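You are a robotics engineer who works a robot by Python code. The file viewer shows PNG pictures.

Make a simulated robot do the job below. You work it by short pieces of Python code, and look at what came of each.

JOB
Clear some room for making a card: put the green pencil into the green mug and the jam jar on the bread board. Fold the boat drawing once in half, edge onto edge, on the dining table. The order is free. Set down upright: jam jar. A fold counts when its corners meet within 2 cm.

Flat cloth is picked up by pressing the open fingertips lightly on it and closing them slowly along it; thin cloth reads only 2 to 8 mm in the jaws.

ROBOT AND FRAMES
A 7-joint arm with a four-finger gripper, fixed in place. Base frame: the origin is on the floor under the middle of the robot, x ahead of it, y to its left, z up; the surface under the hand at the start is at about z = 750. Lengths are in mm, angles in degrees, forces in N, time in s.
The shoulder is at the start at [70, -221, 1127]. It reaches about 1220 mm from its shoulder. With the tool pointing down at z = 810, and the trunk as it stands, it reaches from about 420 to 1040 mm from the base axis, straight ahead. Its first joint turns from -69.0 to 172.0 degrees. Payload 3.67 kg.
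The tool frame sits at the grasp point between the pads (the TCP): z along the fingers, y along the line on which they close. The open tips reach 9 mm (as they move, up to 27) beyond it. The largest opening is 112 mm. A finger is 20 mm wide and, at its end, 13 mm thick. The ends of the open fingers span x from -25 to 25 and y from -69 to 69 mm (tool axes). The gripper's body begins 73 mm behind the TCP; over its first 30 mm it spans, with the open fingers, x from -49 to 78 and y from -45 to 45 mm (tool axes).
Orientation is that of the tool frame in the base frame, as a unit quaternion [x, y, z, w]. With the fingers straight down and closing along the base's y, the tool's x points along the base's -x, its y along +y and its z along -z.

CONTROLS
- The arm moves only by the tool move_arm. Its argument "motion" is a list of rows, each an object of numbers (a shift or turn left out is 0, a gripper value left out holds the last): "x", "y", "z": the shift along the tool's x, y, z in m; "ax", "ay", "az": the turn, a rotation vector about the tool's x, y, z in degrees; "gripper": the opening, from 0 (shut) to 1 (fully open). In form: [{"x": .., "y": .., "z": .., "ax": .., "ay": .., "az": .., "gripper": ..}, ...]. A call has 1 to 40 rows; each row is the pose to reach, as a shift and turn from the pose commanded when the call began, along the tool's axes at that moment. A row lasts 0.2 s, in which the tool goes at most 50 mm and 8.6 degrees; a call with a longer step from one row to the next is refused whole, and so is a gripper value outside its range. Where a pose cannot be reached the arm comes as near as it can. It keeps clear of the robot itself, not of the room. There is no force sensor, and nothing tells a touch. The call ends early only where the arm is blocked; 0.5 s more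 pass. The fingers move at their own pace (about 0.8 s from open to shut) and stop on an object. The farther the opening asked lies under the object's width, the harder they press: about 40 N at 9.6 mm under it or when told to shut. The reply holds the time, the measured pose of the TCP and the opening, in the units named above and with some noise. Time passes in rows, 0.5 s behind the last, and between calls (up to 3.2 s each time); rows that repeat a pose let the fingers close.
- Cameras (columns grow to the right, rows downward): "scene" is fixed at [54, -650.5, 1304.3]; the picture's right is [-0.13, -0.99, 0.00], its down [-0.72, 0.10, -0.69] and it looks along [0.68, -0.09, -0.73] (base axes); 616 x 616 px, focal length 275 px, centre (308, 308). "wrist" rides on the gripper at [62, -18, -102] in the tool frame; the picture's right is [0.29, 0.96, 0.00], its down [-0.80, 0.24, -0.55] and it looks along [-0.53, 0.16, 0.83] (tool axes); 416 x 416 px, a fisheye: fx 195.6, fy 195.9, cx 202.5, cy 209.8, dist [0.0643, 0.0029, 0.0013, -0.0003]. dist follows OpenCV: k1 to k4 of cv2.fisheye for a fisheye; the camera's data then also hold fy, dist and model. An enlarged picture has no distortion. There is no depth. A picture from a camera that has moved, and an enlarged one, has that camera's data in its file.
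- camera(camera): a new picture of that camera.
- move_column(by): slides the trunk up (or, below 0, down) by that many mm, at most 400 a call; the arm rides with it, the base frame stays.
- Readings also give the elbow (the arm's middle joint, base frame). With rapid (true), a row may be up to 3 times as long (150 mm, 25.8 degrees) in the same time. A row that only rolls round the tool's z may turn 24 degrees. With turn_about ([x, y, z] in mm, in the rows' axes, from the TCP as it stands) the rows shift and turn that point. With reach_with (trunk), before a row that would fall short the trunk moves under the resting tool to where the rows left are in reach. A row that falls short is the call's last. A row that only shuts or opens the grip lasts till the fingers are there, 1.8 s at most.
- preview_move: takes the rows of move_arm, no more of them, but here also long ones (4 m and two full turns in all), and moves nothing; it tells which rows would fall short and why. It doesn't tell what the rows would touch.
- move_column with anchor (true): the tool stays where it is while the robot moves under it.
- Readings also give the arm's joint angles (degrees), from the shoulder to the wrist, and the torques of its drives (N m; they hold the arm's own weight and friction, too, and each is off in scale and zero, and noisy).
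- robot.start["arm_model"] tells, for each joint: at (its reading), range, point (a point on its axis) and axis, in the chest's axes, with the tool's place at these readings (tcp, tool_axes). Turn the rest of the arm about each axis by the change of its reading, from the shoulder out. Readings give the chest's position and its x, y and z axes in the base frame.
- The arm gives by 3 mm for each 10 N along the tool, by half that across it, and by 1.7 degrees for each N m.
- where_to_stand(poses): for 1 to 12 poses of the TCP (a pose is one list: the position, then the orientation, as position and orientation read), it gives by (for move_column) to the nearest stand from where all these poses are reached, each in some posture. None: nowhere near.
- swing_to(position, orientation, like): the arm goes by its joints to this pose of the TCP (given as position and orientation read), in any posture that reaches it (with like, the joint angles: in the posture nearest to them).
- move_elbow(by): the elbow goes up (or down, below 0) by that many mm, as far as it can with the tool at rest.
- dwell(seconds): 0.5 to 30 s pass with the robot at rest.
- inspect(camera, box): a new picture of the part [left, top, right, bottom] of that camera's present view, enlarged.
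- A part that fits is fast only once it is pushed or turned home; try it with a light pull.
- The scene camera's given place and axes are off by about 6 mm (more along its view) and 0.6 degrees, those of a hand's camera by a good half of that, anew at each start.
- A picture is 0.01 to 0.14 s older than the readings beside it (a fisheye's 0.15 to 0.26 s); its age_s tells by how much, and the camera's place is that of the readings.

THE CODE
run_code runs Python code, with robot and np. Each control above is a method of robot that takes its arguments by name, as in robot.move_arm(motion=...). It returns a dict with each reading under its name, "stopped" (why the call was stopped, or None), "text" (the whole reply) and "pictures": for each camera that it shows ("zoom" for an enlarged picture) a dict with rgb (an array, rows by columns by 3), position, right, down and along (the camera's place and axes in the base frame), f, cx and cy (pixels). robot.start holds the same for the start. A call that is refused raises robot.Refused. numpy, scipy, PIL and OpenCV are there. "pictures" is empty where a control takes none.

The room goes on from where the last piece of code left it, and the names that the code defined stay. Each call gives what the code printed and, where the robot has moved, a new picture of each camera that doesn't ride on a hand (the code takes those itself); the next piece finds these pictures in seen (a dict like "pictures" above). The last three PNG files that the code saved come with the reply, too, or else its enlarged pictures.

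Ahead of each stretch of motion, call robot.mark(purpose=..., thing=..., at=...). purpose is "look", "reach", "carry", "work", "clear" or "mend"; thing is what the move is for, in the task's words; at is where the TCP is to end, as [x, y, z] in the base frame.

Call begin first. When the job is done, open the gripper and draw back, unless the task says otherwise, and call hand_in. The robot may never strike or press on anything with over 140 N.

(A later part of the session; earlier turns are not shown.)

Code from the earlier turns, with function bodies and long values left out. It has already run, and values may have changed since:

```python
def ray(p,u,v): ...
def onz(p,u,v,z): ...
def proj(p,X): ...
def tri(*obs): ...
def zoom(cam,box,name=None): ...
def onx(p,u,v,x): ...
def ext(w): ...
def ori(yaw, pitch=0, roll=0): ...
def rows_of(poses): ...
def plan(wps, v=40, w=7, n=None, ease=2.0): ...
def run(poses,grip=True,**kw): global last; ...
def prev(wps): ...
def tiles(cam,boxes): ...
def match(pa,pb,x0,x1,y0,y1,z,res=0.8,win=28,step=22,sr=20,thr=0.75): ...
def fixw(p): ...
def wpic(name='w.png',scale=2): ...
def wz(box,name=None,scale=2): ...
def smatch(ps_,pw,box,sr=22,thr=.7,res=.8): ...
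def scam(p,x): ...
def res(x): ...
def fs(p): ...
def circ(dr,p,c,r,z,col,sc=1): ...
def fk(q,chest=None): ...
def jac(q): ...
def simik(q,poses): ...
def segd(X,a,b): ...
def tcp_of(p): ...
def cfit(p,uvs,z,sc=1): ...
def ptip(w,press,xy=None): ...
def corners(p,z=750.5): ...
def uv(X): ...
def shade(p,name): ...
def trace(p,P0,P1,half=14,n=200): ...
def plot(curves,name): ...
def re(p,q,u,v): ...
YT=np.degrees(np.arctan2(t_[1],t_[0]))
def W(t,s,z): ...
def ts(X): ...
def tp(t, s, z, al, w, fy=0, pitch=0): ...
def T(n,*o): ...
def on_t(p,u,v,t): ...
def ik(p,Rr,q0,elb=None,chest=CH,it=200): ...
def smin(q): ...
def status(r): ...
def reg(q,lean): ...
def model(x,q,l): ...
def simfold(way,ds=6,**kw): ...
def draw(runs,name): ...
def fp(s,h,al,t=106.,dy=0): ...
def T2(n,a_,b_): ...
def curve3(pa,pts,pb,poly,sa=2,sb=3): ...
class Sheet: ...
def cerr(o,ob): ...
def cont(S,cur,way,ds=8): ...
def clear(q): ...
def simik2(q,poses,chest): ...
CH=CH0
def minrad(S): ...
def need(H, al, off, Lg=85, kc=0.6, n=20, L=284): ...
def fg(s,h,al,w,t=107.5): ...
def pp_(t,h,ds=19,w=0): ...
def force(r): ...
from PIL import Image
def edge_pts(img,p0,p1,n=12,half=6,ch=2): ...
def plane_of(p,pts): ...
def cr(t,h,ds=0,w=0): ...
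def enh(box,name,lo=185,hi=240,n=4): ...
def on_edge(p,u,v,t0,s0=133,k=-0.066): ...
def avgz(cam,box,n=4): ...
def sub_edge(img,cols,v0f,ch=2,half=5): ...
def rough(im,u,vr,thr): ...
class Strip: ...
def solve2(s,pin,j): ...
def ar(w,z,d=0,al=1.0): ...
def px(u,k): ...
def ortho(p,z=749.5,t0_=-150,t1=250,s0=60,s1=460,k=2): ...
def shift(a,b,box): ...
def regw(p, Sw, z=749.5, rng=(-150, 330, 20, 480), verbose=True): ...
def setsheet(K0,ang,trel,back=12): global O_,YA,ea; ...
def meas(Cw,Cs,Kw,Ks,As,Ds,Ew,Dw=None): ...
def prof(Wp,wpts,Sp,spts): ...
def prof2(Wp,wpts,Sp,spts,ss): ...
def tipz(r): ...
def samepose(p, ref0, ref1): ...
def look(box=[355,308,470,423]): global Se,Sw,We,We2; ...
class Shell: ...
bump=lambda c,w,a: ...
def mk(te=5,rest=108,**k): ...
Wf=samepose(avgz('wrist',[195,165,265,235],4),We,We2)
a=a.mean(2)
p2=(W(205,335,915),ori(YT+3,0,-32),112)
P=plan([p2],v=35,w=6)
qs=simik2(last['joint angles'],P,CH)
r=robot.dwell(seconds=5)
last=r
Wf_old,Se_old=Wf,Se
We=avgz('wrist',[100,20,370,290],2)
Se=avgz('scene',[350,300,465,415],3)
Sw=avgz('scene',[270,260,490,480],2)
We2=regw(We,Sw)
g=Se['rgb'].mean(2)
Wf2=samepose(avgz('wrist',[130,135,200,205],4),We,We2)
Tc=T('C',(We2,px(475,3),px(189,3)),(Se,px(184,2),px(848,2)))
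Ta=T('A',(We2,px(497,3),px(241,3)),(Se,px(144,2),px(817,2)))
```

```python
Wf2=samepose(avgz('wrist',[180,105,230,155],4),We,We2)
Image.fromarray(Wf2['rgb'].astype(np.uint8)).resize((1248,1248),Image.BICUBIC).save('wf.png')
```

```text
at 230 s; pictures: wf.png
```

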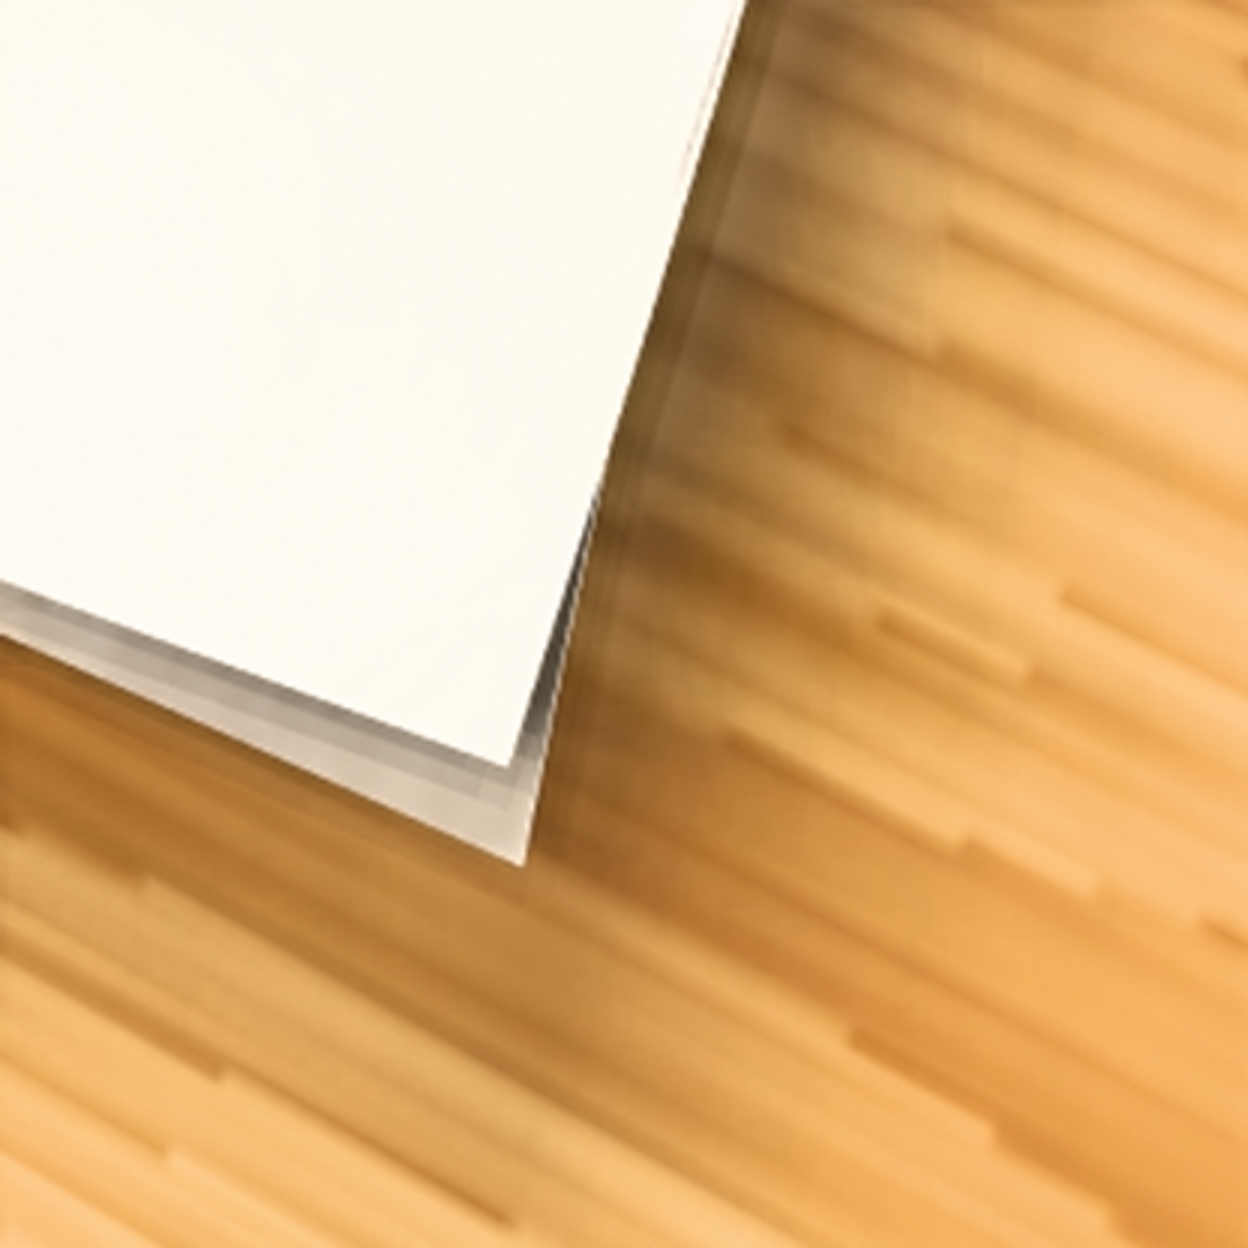

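```python
D_=T('D',(Wf2,px(510,3),px(767,3)),(Wf_old,px(538,3),px(820,3)),(Se,px(525,2),px(132,2)))
B_=T('B',(Wf2,px(524,3),px(866,3)),(Wf_old,px(507,3),px(848,3)))
print(ts(D_)-ts(B_),np.linalg.norm(D_-B_))
print(last['opening'],last['position'])
```

```text
D [201.1 240.6 780.1] [0.3, 0.5, 0.7]
B [207.2 240.9 774.6] [0.1, 0.1]
[-6.1 -0.3  5.4] 8.21095686600443
111.0 [573.9, -876.9, 916.6]
at 230 s; pictures: none, as the robot has not moved
```

Request:
hand_in()

```text
Handed in.
```

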